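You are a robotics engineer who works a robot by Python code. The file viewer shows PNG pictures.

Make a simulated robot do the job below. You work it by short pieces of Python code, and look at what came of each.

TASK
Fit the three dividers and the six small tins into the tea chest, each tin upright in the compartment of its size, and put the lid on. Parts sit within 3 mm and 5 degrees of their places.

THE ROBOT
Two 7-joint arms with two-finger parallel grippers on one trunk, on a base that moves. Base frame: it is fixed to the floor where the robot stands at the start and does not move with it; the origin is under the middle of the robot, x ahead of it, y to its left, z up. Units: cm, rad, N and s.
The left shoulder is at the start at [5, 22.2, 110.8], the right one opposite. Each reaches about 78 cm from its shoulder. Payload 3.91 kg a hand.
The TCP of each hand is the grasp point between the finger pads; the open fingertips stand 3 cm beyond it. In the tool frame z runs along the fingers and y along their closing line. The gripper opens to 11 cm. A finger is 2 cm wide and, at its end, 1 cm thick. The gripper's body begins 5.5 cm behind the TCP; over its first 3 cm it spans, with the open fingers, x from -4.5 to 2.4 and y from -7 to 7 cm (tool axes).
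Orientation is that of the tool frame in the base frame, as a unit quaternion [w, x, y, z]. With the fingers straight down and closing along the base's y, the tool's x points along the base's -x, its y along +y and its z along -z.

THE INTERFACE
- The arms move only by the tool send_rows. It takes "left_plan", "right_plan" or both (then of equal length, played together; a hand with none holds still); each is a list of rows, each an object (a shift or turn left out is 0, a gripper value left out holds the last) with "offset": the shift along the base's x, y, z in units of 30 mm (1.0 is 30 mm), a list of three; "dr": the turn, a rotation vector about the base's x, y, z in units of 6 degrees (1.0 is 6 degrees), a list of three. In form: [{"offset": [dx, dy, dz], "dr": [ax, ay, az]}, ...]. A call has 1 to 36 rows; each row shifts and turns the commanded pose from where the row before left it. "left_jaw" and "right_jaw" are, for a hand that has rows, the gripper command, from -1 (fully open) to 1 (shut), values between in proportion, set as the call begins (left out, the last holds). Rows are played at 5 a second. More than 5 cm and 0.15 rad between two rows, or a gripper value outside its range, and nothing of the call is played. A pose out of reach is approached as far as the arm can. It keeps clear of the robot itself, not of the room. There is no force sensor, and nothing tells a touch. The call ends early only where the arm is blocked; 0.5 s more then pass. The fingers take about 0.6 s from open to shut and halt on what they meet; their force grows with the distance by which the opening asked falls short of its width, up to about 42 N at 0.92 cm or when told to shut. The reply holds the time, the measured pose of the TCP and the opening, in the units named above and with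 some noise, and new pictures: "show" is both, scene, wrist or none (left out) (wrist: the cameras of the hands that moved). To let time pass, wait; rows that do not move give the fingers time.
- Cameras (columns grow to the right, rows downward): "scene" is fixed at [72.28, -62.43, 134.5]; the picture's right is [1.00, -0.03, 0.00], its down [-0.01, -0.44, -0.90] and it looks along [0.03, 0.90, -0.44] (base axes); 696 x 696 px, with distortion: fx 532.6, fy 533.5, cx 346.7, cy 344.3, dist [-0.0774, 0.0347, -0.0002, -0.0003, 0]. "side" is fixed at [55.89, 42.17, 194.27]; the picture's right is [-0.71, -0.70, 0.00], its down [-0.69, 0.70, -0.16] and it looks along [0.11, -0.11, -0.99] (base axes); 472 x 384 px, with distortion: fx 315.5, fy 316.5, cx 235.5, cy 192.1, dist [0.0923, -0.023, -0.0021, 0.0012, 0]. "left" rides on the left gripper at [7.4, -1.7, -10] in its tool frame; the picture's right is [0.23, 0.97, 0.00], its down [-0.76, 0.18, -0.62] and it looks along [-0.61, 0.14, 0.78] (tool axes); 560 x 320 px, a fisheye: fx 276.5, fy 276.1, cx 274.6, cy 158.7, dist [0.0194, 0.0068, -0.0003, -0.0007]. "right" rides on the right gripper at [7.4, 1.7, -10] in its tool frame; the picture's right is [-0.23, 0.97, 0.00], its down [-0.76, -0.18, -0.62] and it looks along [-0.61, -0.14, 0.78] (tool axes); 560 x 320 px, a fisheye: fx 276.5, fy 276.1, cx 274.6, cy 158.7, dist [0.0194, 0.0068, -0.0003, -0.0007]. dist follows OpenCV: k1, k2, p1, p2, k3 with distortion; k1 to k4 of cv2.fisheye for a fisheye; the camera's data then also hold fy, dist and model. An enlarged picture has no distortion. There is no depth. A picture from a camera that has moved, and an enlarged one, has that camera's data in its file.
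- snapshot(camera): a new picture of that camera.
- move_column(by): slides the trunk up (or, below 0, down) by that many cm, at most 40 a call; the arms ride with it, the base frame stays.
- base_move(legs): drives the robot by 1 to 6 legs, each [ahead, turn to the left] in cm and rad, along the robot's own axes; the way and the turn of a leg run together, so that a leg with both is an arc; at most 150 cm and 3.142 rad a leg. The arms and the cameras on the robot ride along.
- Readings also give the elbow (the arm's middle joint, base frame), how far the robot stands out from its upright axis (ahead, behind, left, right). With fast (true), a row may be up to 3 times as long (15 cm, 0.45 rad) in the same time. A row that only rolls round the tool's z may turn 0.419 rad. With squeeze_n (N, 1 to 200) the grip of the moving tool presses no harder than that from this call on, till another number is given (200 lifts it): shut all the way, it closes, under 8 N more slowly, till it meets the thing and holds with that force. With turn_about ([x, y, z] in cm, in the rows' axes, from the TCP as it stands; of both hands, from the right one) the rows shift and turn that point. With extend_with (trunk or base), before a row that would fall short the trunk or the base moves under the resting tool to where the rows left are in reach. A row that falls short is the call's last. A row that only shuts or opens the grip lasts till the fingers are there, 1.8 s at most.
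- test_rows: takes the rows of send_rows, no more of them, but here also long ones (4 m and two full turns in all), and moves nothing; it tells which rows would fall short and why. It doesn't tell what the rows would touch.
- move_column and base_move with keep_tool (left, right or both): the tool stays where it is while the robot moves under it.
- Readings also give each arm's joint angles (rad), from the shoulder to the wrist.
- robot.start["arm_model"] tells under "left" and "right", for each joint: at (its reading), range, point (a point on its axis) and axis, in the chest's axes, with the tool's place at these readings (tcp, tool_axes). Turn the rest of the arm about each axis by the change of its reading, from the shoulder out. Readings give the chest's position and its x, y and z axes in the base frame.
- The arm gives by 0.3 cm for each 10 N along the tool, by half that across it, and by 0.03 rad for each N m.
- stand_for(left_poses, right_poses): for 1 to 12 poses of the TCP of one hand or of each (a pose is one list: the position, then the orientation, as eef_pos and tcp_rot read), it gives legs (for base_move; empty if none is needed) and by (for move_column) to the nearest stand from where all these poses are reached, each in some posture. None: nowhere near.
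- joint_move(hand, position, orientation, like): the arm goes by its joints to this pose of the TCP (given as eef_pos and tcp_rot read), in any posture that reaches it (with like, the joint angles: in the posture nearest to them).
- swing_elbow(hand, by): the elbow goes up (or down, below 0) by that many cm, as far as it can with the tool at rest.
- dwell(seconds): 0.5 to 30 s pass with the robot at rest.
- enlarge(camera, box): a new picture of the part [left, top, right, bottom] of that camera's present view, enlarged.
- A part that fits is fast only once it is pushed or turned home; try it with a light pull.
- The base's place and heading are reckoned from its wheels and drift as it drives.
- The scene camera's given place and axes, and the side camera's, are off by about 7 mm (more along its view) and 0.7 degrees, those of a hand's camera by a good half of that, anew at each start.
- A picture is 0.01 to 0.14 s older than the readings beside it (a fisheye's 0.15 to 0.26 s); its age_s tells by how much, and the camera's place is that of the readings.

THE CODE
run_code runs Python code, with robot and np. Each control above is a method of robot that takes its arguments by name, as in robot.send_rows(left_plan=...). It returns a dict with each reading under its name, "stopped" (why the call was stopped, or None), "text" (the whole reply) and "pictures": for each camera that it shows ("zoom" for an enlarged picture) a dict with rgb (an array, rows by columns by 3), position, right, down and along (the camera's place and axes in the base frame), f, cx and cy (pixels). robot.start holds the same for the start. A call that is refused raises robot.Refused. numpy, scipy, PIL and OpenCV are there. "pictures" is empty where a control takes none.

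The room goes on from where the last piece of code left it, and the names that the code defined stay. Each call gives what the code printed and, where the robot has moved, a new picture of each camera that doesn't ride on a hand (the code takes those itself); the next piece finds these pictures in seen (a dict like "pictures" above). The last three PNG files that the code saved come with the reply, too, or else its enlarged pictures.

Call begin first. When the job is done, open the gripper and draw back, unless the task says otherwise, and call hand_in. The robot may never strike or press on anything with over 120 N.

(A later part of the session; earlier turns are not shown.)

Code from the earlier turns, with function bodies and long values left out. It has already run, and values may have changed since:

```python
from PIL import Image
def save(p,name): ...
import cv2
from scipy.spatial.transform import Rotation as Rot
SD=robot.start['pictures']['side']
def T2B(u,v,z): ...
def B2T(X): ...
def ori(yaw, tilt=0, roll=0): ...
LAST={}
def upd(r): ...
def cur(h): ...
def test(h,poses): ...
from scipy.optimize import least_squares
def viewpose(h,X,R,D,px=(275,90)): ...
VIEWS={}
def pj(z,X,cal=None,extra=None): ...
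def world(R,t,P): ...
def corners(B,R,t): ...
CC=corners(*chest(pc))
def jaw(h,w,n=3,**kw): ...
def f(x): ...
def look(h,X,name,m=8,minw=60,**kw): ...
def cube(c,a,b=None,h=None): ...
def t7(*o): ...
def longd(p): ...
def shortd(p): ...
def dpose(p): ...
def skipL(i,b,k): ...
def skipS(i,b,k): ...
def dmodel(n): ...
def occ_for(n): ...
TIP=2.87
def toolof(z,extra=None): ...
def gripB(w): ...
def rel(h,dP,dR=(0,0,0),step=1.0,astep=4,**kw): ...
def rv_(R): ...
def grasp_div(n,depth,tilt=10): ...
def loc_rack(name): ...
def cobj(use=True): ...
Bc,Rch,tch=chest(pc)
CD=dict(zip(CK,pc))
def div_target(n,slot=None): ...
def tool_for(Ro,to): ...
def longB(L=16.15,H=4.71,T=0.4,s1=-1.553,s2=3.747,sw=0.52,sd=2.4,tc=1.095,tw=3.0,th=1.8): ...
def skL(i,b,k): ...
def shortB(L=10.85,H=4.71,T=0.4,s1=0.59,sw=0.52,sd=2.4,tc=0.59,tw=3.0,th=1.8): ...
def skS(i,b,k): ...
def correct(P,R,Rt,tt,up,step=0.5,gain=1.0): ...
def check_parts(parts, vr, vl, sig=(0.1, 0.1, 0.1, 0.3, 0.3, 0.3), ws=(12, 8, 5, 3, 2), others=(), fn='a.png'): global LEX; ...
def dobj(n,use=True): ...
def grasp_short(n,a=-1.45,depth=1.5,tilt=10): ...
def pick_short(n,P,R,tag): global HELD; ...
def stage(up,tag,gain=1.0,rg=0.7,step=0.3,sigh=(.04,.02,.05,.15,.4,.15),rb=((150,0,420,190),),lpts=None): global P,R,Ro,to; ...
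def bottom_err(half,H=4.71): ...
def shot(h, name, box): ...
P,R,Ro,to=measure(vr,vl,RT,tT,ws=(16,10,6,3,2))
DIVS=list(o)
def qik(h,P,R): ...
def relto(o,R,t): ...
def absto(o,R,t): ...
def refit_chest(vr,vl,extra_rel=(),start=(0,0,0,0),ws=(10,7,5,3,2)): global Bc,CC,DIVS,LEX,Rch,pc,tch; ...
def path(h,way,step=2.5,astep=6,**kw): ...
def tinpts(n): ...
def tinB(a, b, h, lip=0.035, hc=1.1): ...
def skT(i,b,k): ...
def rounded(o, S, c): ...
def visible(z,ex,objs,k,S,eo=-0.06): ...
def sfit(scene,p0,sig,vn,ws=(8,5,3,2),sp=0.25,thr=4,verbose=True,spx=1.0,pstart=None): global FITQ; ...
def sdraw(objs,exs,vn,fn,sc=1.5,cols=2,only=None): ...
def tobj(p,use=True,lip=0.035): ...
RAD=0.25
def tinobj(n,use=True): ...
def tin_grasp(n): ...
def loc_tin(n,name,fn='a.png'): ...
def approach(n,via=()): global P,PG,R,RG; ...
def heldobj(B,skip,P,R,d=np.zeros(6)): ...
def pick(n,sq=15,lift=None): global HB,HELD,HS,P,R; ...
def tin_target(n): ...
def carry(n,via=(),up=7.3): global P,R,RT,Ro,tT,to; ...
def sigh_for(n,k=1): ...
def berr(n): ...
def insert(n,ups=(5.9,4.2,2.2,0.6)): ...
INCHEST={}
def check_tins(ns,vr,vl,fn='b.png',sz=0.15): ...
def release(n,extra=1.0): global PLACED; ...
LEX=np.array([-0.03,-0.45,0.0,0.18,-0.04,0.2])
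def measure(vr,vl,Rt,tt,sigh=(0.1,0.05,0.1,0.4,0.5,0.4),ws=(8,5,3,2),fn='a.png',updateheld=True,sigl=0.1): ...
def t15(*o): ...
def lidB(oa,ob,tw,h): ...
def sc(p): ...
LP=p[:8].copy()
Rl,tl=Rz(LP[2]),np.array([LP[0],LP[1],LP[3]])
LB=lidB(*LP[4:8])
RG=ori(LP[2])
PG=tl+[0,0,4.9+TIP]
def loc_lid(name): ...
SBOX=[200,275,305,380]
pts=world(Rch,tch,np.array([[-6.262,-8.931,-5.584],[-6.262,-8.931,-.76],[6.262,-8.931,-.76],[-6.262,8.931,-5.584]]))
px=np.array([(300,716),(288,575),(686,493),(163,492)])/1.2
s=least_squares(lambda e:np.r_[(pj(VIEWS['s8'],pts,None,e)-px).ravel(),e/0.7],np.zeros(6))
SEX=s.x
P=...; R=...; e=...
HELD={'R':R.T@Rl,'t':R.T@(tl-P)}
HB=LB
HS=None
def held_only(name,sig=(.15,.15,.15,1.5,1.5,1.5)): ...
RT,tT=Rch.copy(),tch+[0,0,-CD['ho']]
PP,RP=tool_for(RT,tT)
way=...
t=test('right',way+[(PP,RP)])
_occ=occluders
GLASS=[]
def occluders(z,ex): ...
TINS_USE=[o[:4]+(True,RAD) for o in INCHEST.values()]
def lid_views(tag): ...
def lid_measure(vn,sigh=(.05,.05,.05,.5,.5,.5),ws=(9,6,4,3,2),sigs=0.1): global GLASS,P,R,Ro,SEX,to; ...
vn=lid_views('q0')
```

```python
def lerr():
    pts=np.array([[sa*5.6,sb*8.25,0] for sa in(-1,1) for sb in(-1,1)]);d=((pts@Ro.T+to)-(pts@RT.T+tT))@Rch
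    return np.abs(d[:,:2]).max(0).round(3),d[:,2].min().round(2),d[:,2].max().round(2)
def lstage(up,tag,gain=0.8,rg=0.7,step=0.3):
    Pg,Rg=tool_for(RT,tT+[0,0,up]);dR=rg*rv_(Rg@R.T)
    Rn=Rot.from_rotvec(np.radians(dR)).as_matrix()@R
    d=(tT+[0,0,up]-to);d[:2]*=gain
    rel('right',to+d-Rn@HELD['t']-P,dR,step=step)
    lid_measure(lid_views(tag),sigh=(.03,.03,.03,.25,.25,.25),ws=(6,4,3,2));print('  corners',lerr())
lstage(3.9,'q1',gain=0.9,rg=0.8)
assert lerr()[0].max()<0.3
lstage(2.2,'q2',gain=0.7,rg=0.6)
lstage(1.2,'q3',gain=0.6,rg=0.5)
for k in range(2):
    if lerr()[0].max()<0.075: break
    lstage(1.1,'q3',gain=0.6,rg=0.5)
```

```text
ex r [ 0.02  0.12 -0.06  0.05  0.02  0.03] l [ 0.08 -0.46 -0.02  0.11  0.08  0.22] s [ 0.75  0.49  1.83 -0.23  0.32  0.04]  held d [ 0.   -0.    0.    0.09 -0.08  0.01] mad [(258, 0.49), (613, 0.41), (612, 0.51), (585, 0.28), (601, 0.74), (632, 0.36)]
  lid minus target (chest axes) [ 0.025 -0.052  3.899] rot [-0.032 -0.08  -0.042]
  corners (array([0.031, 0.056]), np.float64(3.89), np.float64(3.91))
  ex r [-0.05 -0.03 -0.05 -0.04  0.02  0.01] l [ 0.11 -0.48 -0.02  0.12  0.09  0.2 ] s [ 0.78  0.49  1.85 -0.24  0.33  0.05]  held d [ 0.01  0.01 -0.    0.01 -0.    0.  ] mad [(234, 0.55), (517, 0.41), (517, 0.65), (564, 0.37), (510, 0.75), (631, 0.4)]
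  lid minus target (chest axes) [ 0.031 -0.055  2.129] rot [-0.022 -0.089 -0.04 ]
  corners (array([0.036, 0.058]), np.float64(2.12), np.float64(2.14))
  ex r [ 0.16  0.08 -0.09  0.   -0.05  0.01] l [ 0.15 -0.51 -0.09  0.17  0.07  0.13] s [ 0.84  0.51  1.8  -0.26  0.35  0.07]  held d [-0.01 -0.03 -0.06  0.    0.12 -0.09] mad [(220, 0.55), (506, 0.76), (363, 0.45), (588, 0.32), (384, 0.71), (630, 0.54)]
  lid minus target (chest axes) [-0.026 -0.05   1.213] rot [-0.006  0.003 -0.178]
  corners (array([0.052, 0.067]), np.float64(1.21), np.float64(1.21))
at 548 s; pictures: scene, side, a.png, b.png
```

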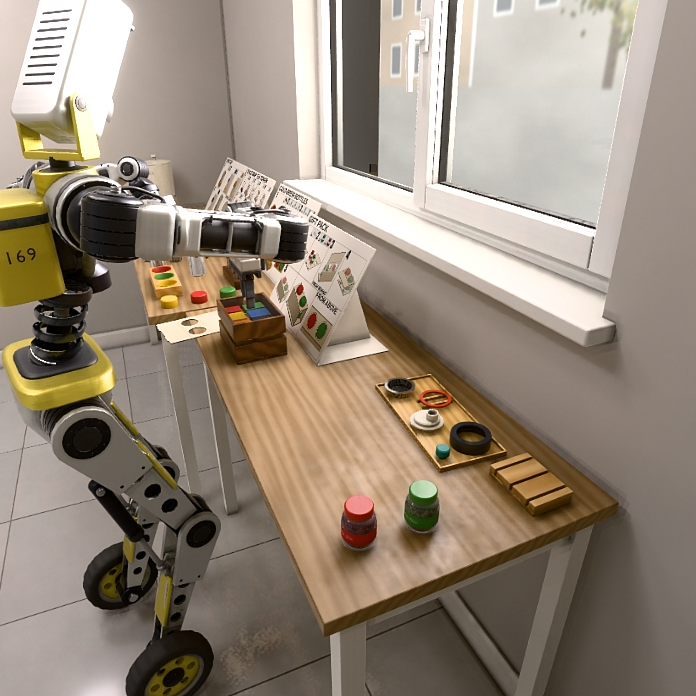

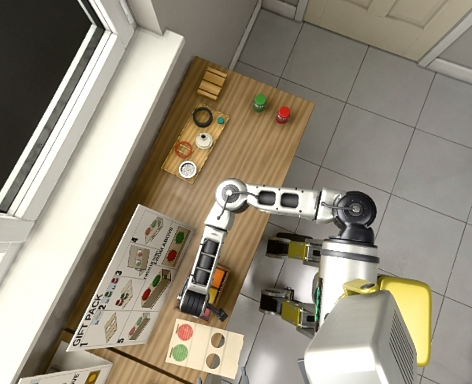

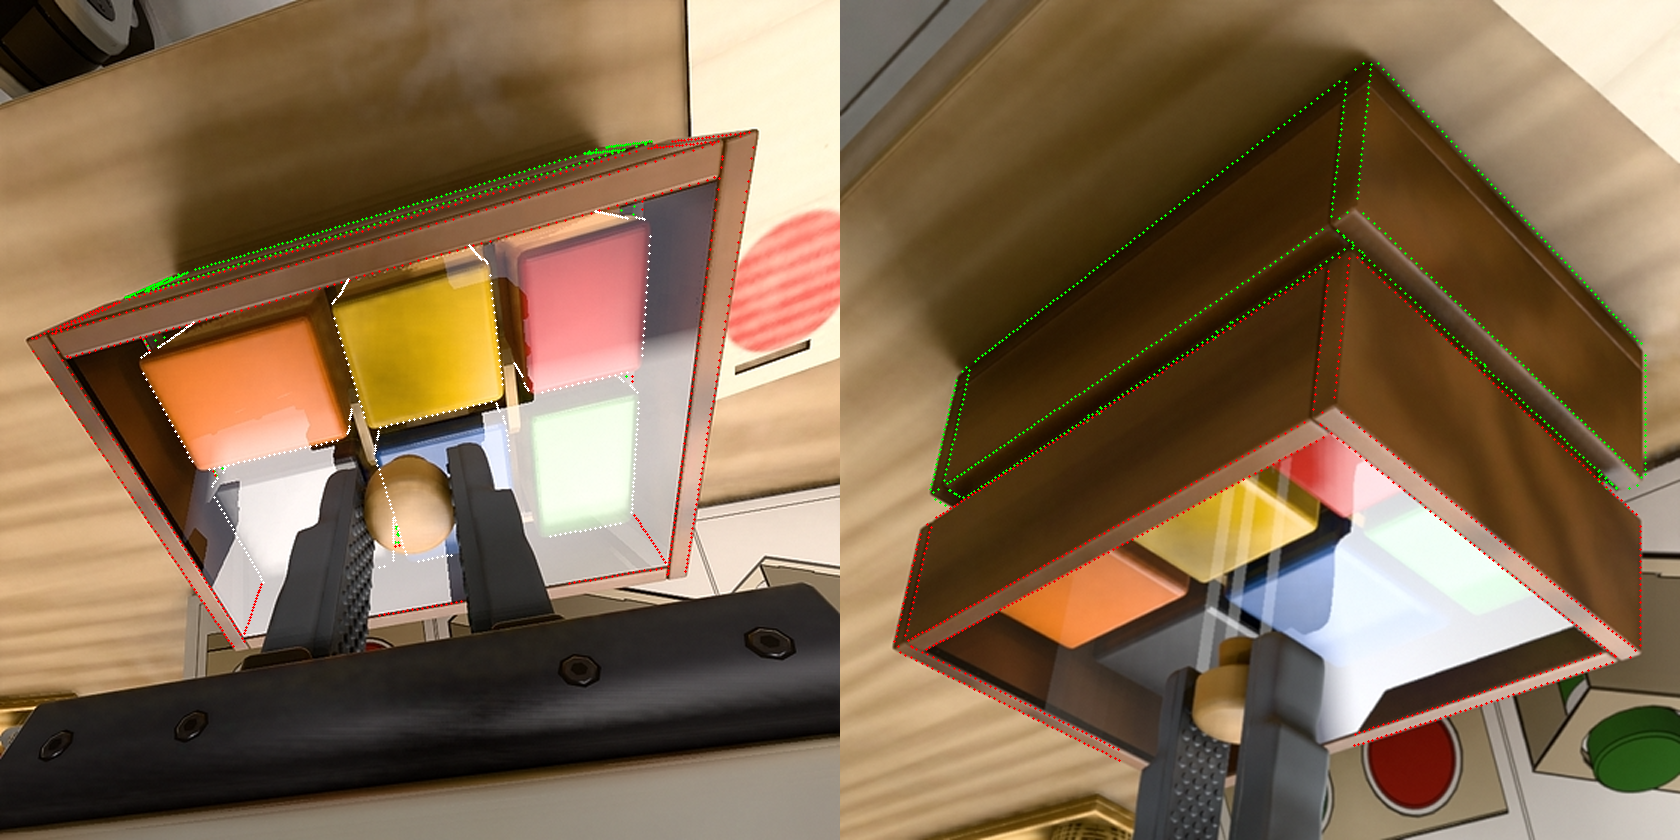

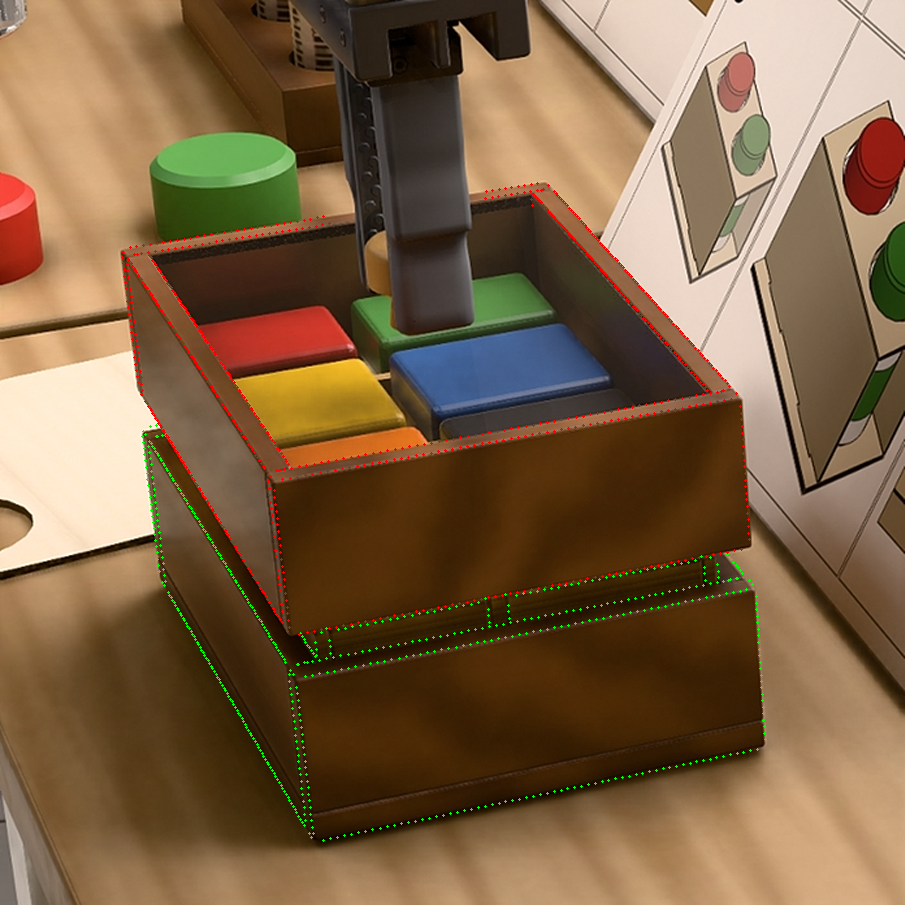

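```python
lstage(0.4,'q4',gain=0.6,rg=0.3,step=0.2)
```

```text
ex r [ 0.08  0.03 -0.02  0.02 -0.02  0.01] l [ 0.13 -0.51 -0.1   0.13  0.05  0.2 ] s [ 0.85  0.48  1.81 -0.26  0.38  0.05]  held d [ 0.02 -0.   -0.03  0.05 -0.08  0.12] mad [(170, 0.34), (509, 0.64), (316, 0.67), (588, 0.3), (322, 0.58), (637, 0.38)]
  lid minus target (chest axes) [-0.007  0.018  0.368] rot [-0.051 -0.051 -0.068]
  corners (array([0.016, 0.025]), np.float64(0.36), np.float64(0.38))
at 550 s; pictures: scene, side, a.png, b.png
```

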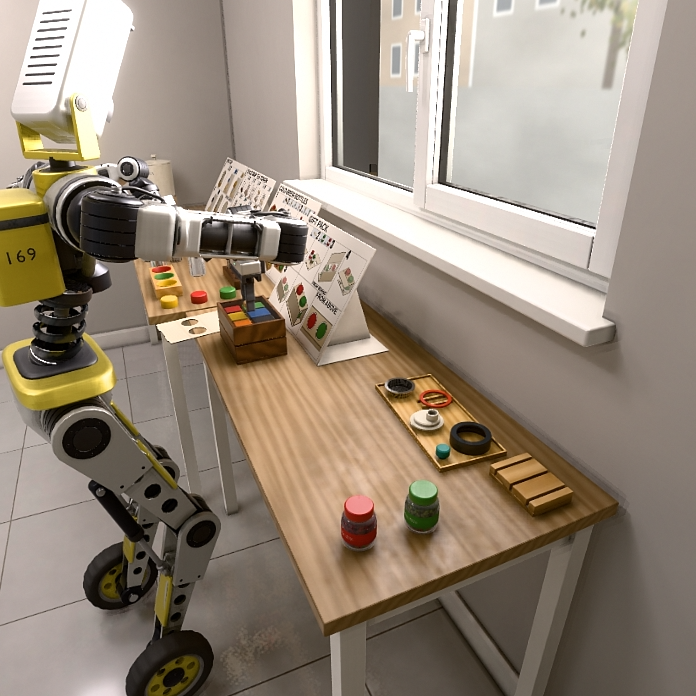

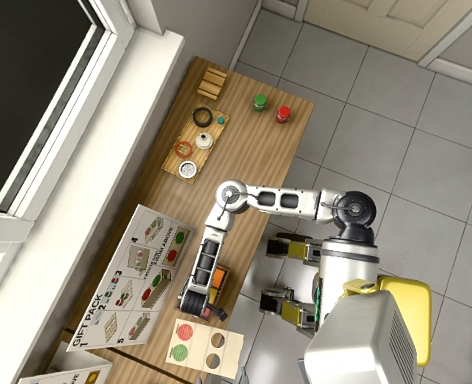

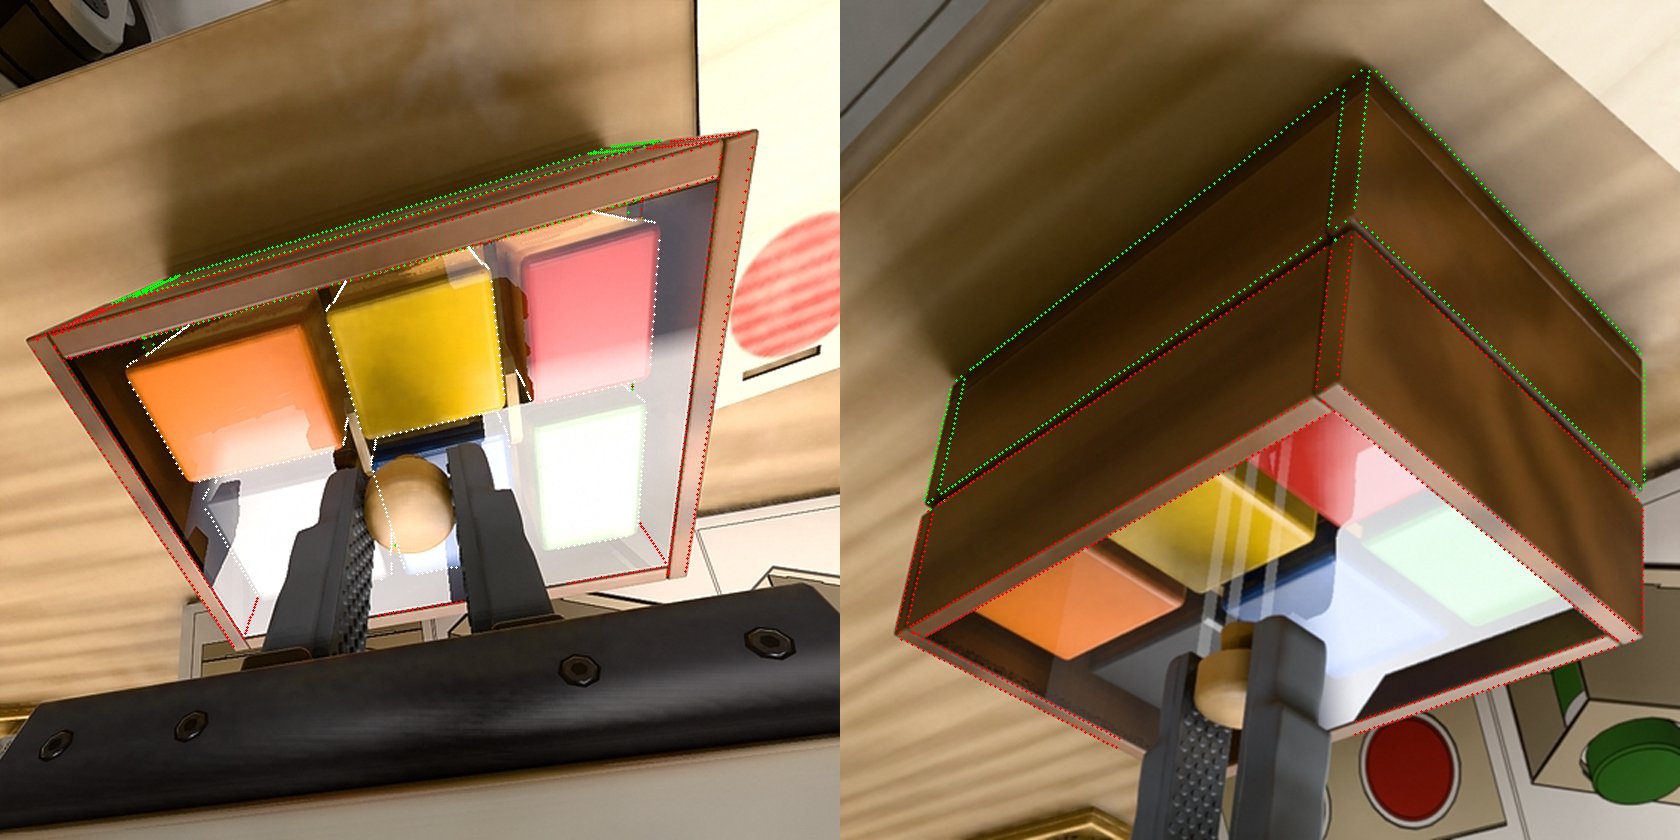

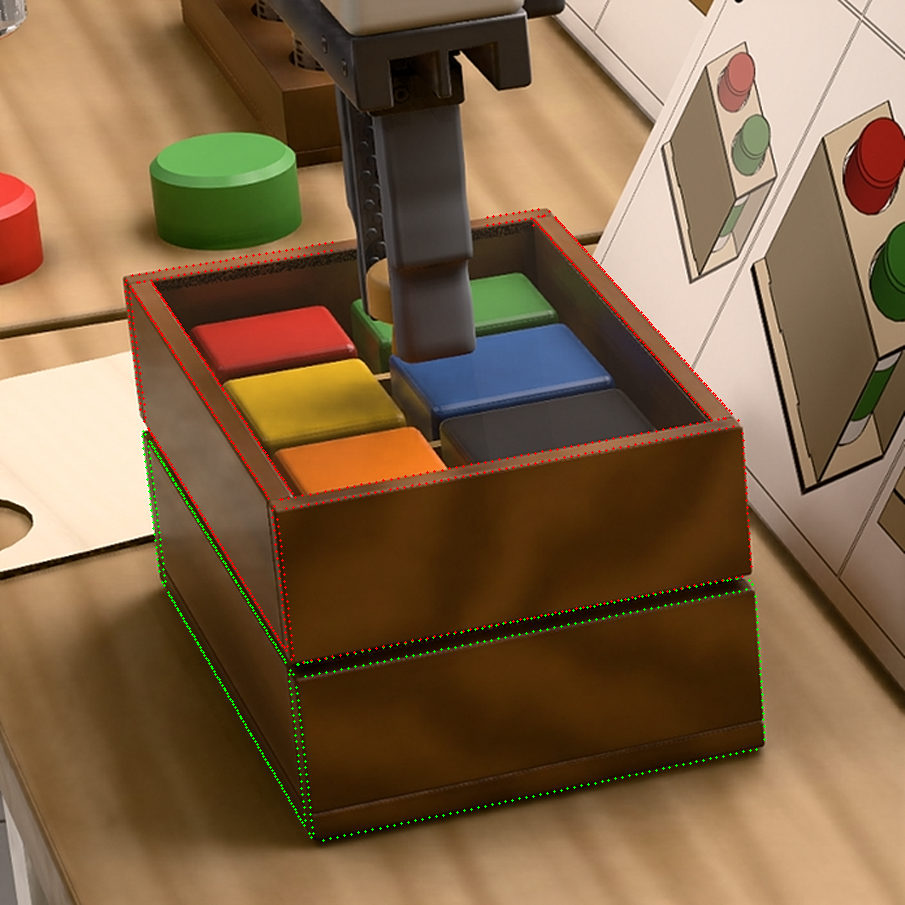

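```python
z0=cur('right')[0][2]
rel('right',[0,0,-0.8],step=0.13);upd(robot.dwell(seconds=0.7));print('moved',cur('right')[0][2]-z0)
vn=lid_views('q5');lid_measure(vn,sigh=(.03,.03,.08,.25,.25,.25),ws=(6,4,3,2));print(lerr())
save(VIEWS['q5s'],'b.png');save(VIEWS['q5l'],'a.png')
```

```text
moved -0.29000000000000625
  ex r [ 0.08  0.13  0.04  0.01 -0.01 -0.01] l [ 0.14 -0.53 -0.1   0.2   0.04  0.15] s [ 0.86  0.46  1.81 -0.26  0.38  0.06]  held d [-0.01 -0.    0.   -0.06  0.07 -0.04] mad [(236, 0.37), (444, 0.58), (276, 0.35), (469, 0.33), (331, 0.31), (526, 0.37)]
  lid minus target (chest axes) [ 0.029  0.043 -0.035] rot [ 0.067 -0.092 -0.037]
(array([0.034, 0.046]), np.float64(-0.05), np.float64(-0.02))
at 553 s; pictures: scene, side, b.png, a.png
```

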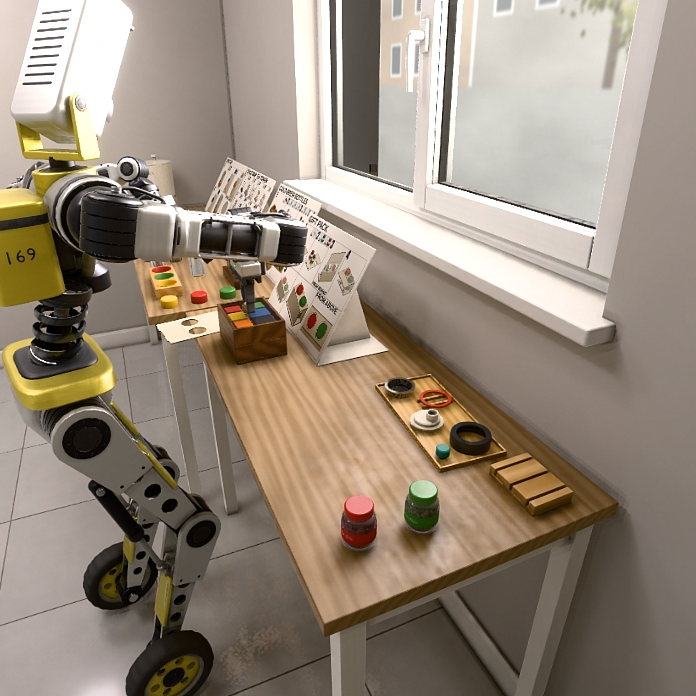

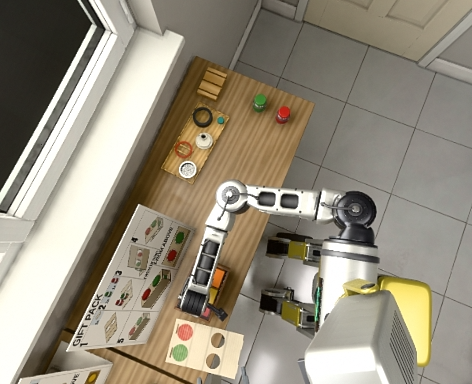

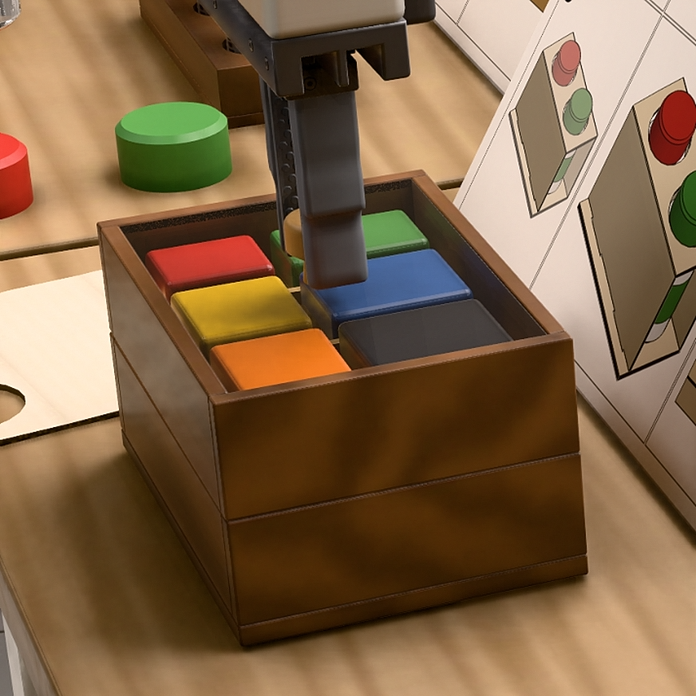

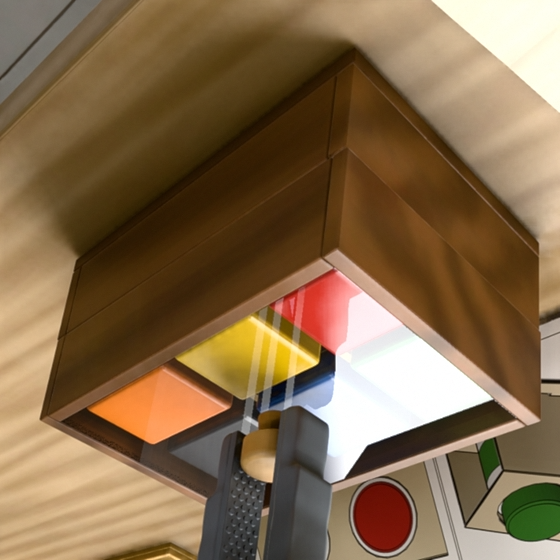

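```python
rel('right',[0,0,0.36],step=0.15)
print(jaw('right',5,n=4));rel('right',[0,0,4],step=0.7);jaw('right',11,squeeze_n=200)
R_=ori(22,-10);path('right',[(viewpose('right',tch+[0,0,2],R_,31,(275,95)),R_)],step=1.8)
look('right',np.vstack([CC,CC+[0,0,4]]),'fin_r',m=2)
path('right',[(T2B(6,60,104),ori(22)),(T2B(6,34,104),ori(22))],verbose=False)
look('left',np.vstack([CC,CC+[0,0,4]]),'fin_l',m=4)
path('left',[(T2B(-2,112,106),ori(22))])
shot('scene','fin_s',[203,280,303,380]);shot('side','fin_t',[165,245,245,325])
ims=[cv2.resize(VIEWS[v]['rgb'],(700,700) if v!='fin_t' else (700,568)) for v in('fin_r','fin_l','fin_s','fin_t')]
ims[3]=np.vstack([ims[3],np.zeros((132,700,3),np.uint8)])
Image.fromarray(np.vstack([np.hstack(ims[:2]),np.hstack(ims[2:])])).save('a.png')
now=robot.snapshot(camera='side')['pictures']['side']['rgb']
Image.fromarray(cv2.resize(np.hstack([SD['rgb'][:,:330],now[:,:330]]),None,fx=2.4,fy=2.4,interpolation=cv2.INTER_CUBIC)).save('b.png')
print(LAST['text'])
```

```text
4.96
right at T [  8.813  81.503 102.47 ] err [ 0.059  0.133 -0.006] [-0.204  0.026 -0.085] w 10.99 q [1.492, 0.042, -1.37, 1.461, 1.644, -1.737, 1.686] elb [ 13.  53. 116.]
left at T [ -2.087 111.997 106.18 ] err [ 0.08   0.035 -0.18 ] [-0.044  0.225 -0.485] w 10.99 q [-0.454, 1.751, 0.593, 1.976, 1.77, -1.625, 0.253] elb [-31. 117. 123.]
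time: 568.2
left_eef_pos: [28.01, 84.15, 106.18]
left_tcp_rot: [0.002, -0.194, 0.981, 0.001]
left_grip_width: 10.99
left_joint angles: [-0.454, 1.749, 0.593, 1.977, 1.768, -1.625, 0.253]
left_elbow: [-0.24, 78.01, 122.99]
right_eef_pos: [64.9, 14.72, 103.9]
right_tcp_rot: [-0.002, -0.189, 0.982, 0.0]
right_grip_width: 10.99
right_joint angles: [1.433, 1.885, -1.25, 2.393, 1.742, -1.67, 0.782]
right_elbow: [51.72, -10.67, 119.57]
trunk travel left (down, up): [-42.5, 5.8]
robot x, y, heading: [22.98, 31.79, 0.639]
stands out: [40.2, 29.3, 57.9, 57.5]
chest position: [23.07, 31.58, 118.09]
chest axes: [[0.8021, 0.5972, 0.0], [-0.5972, 0.8021, 0.0], [0.0, 0.0, 1.0]]
at 568 s; pictures: scene, side, a.png, b.png
```

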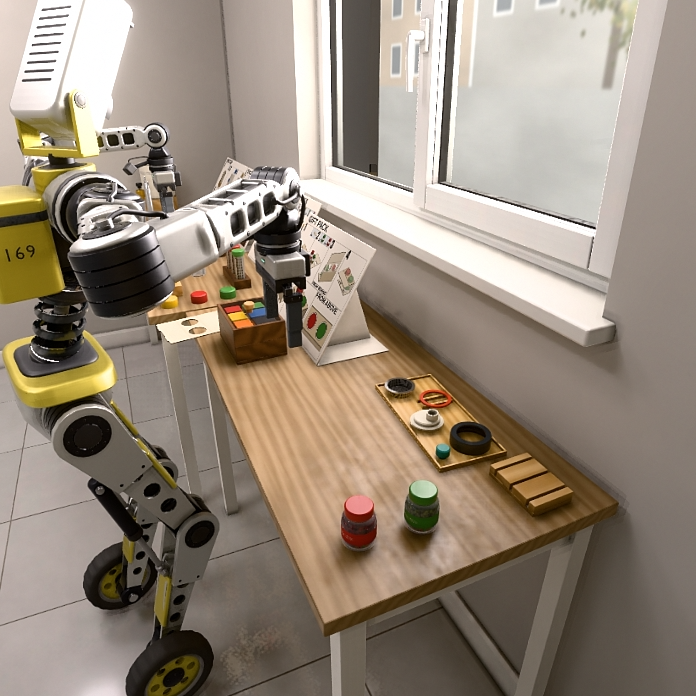

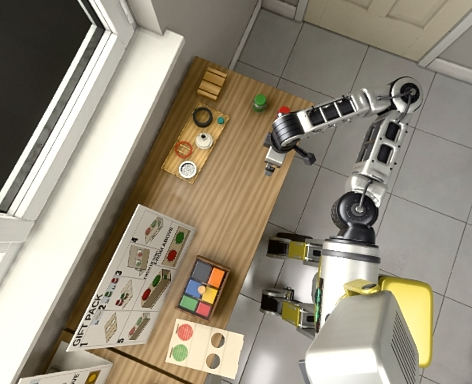

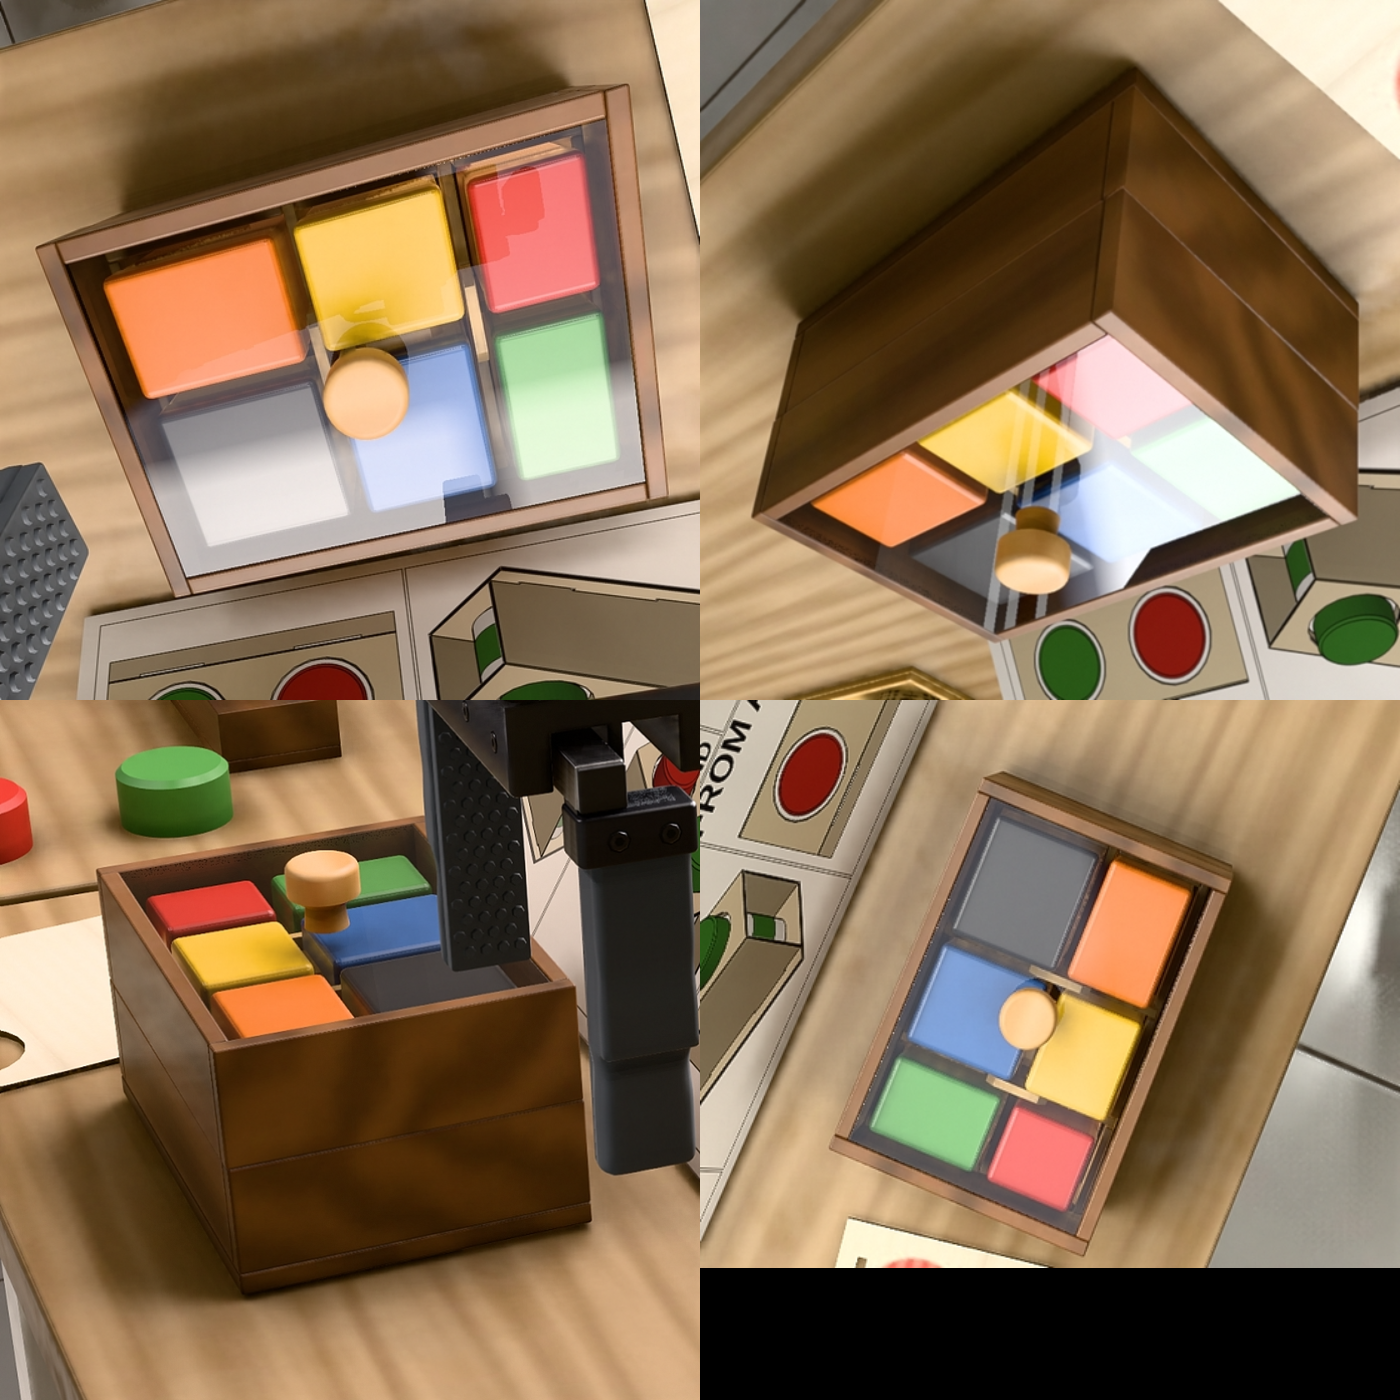

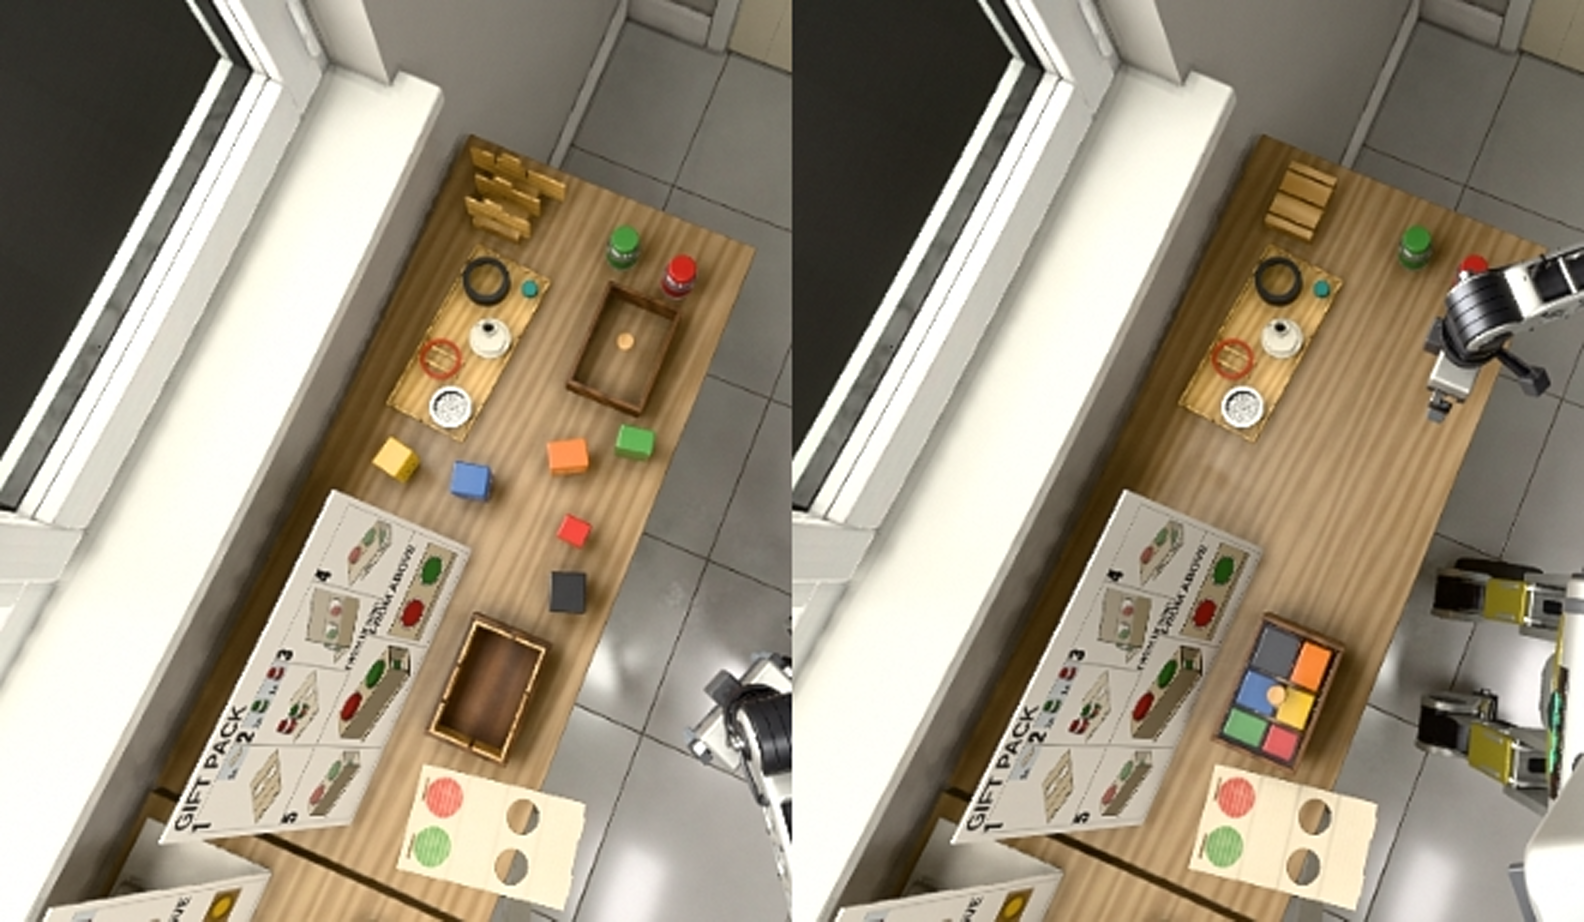

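Request:
hand_in()

```text
Handed in.
```

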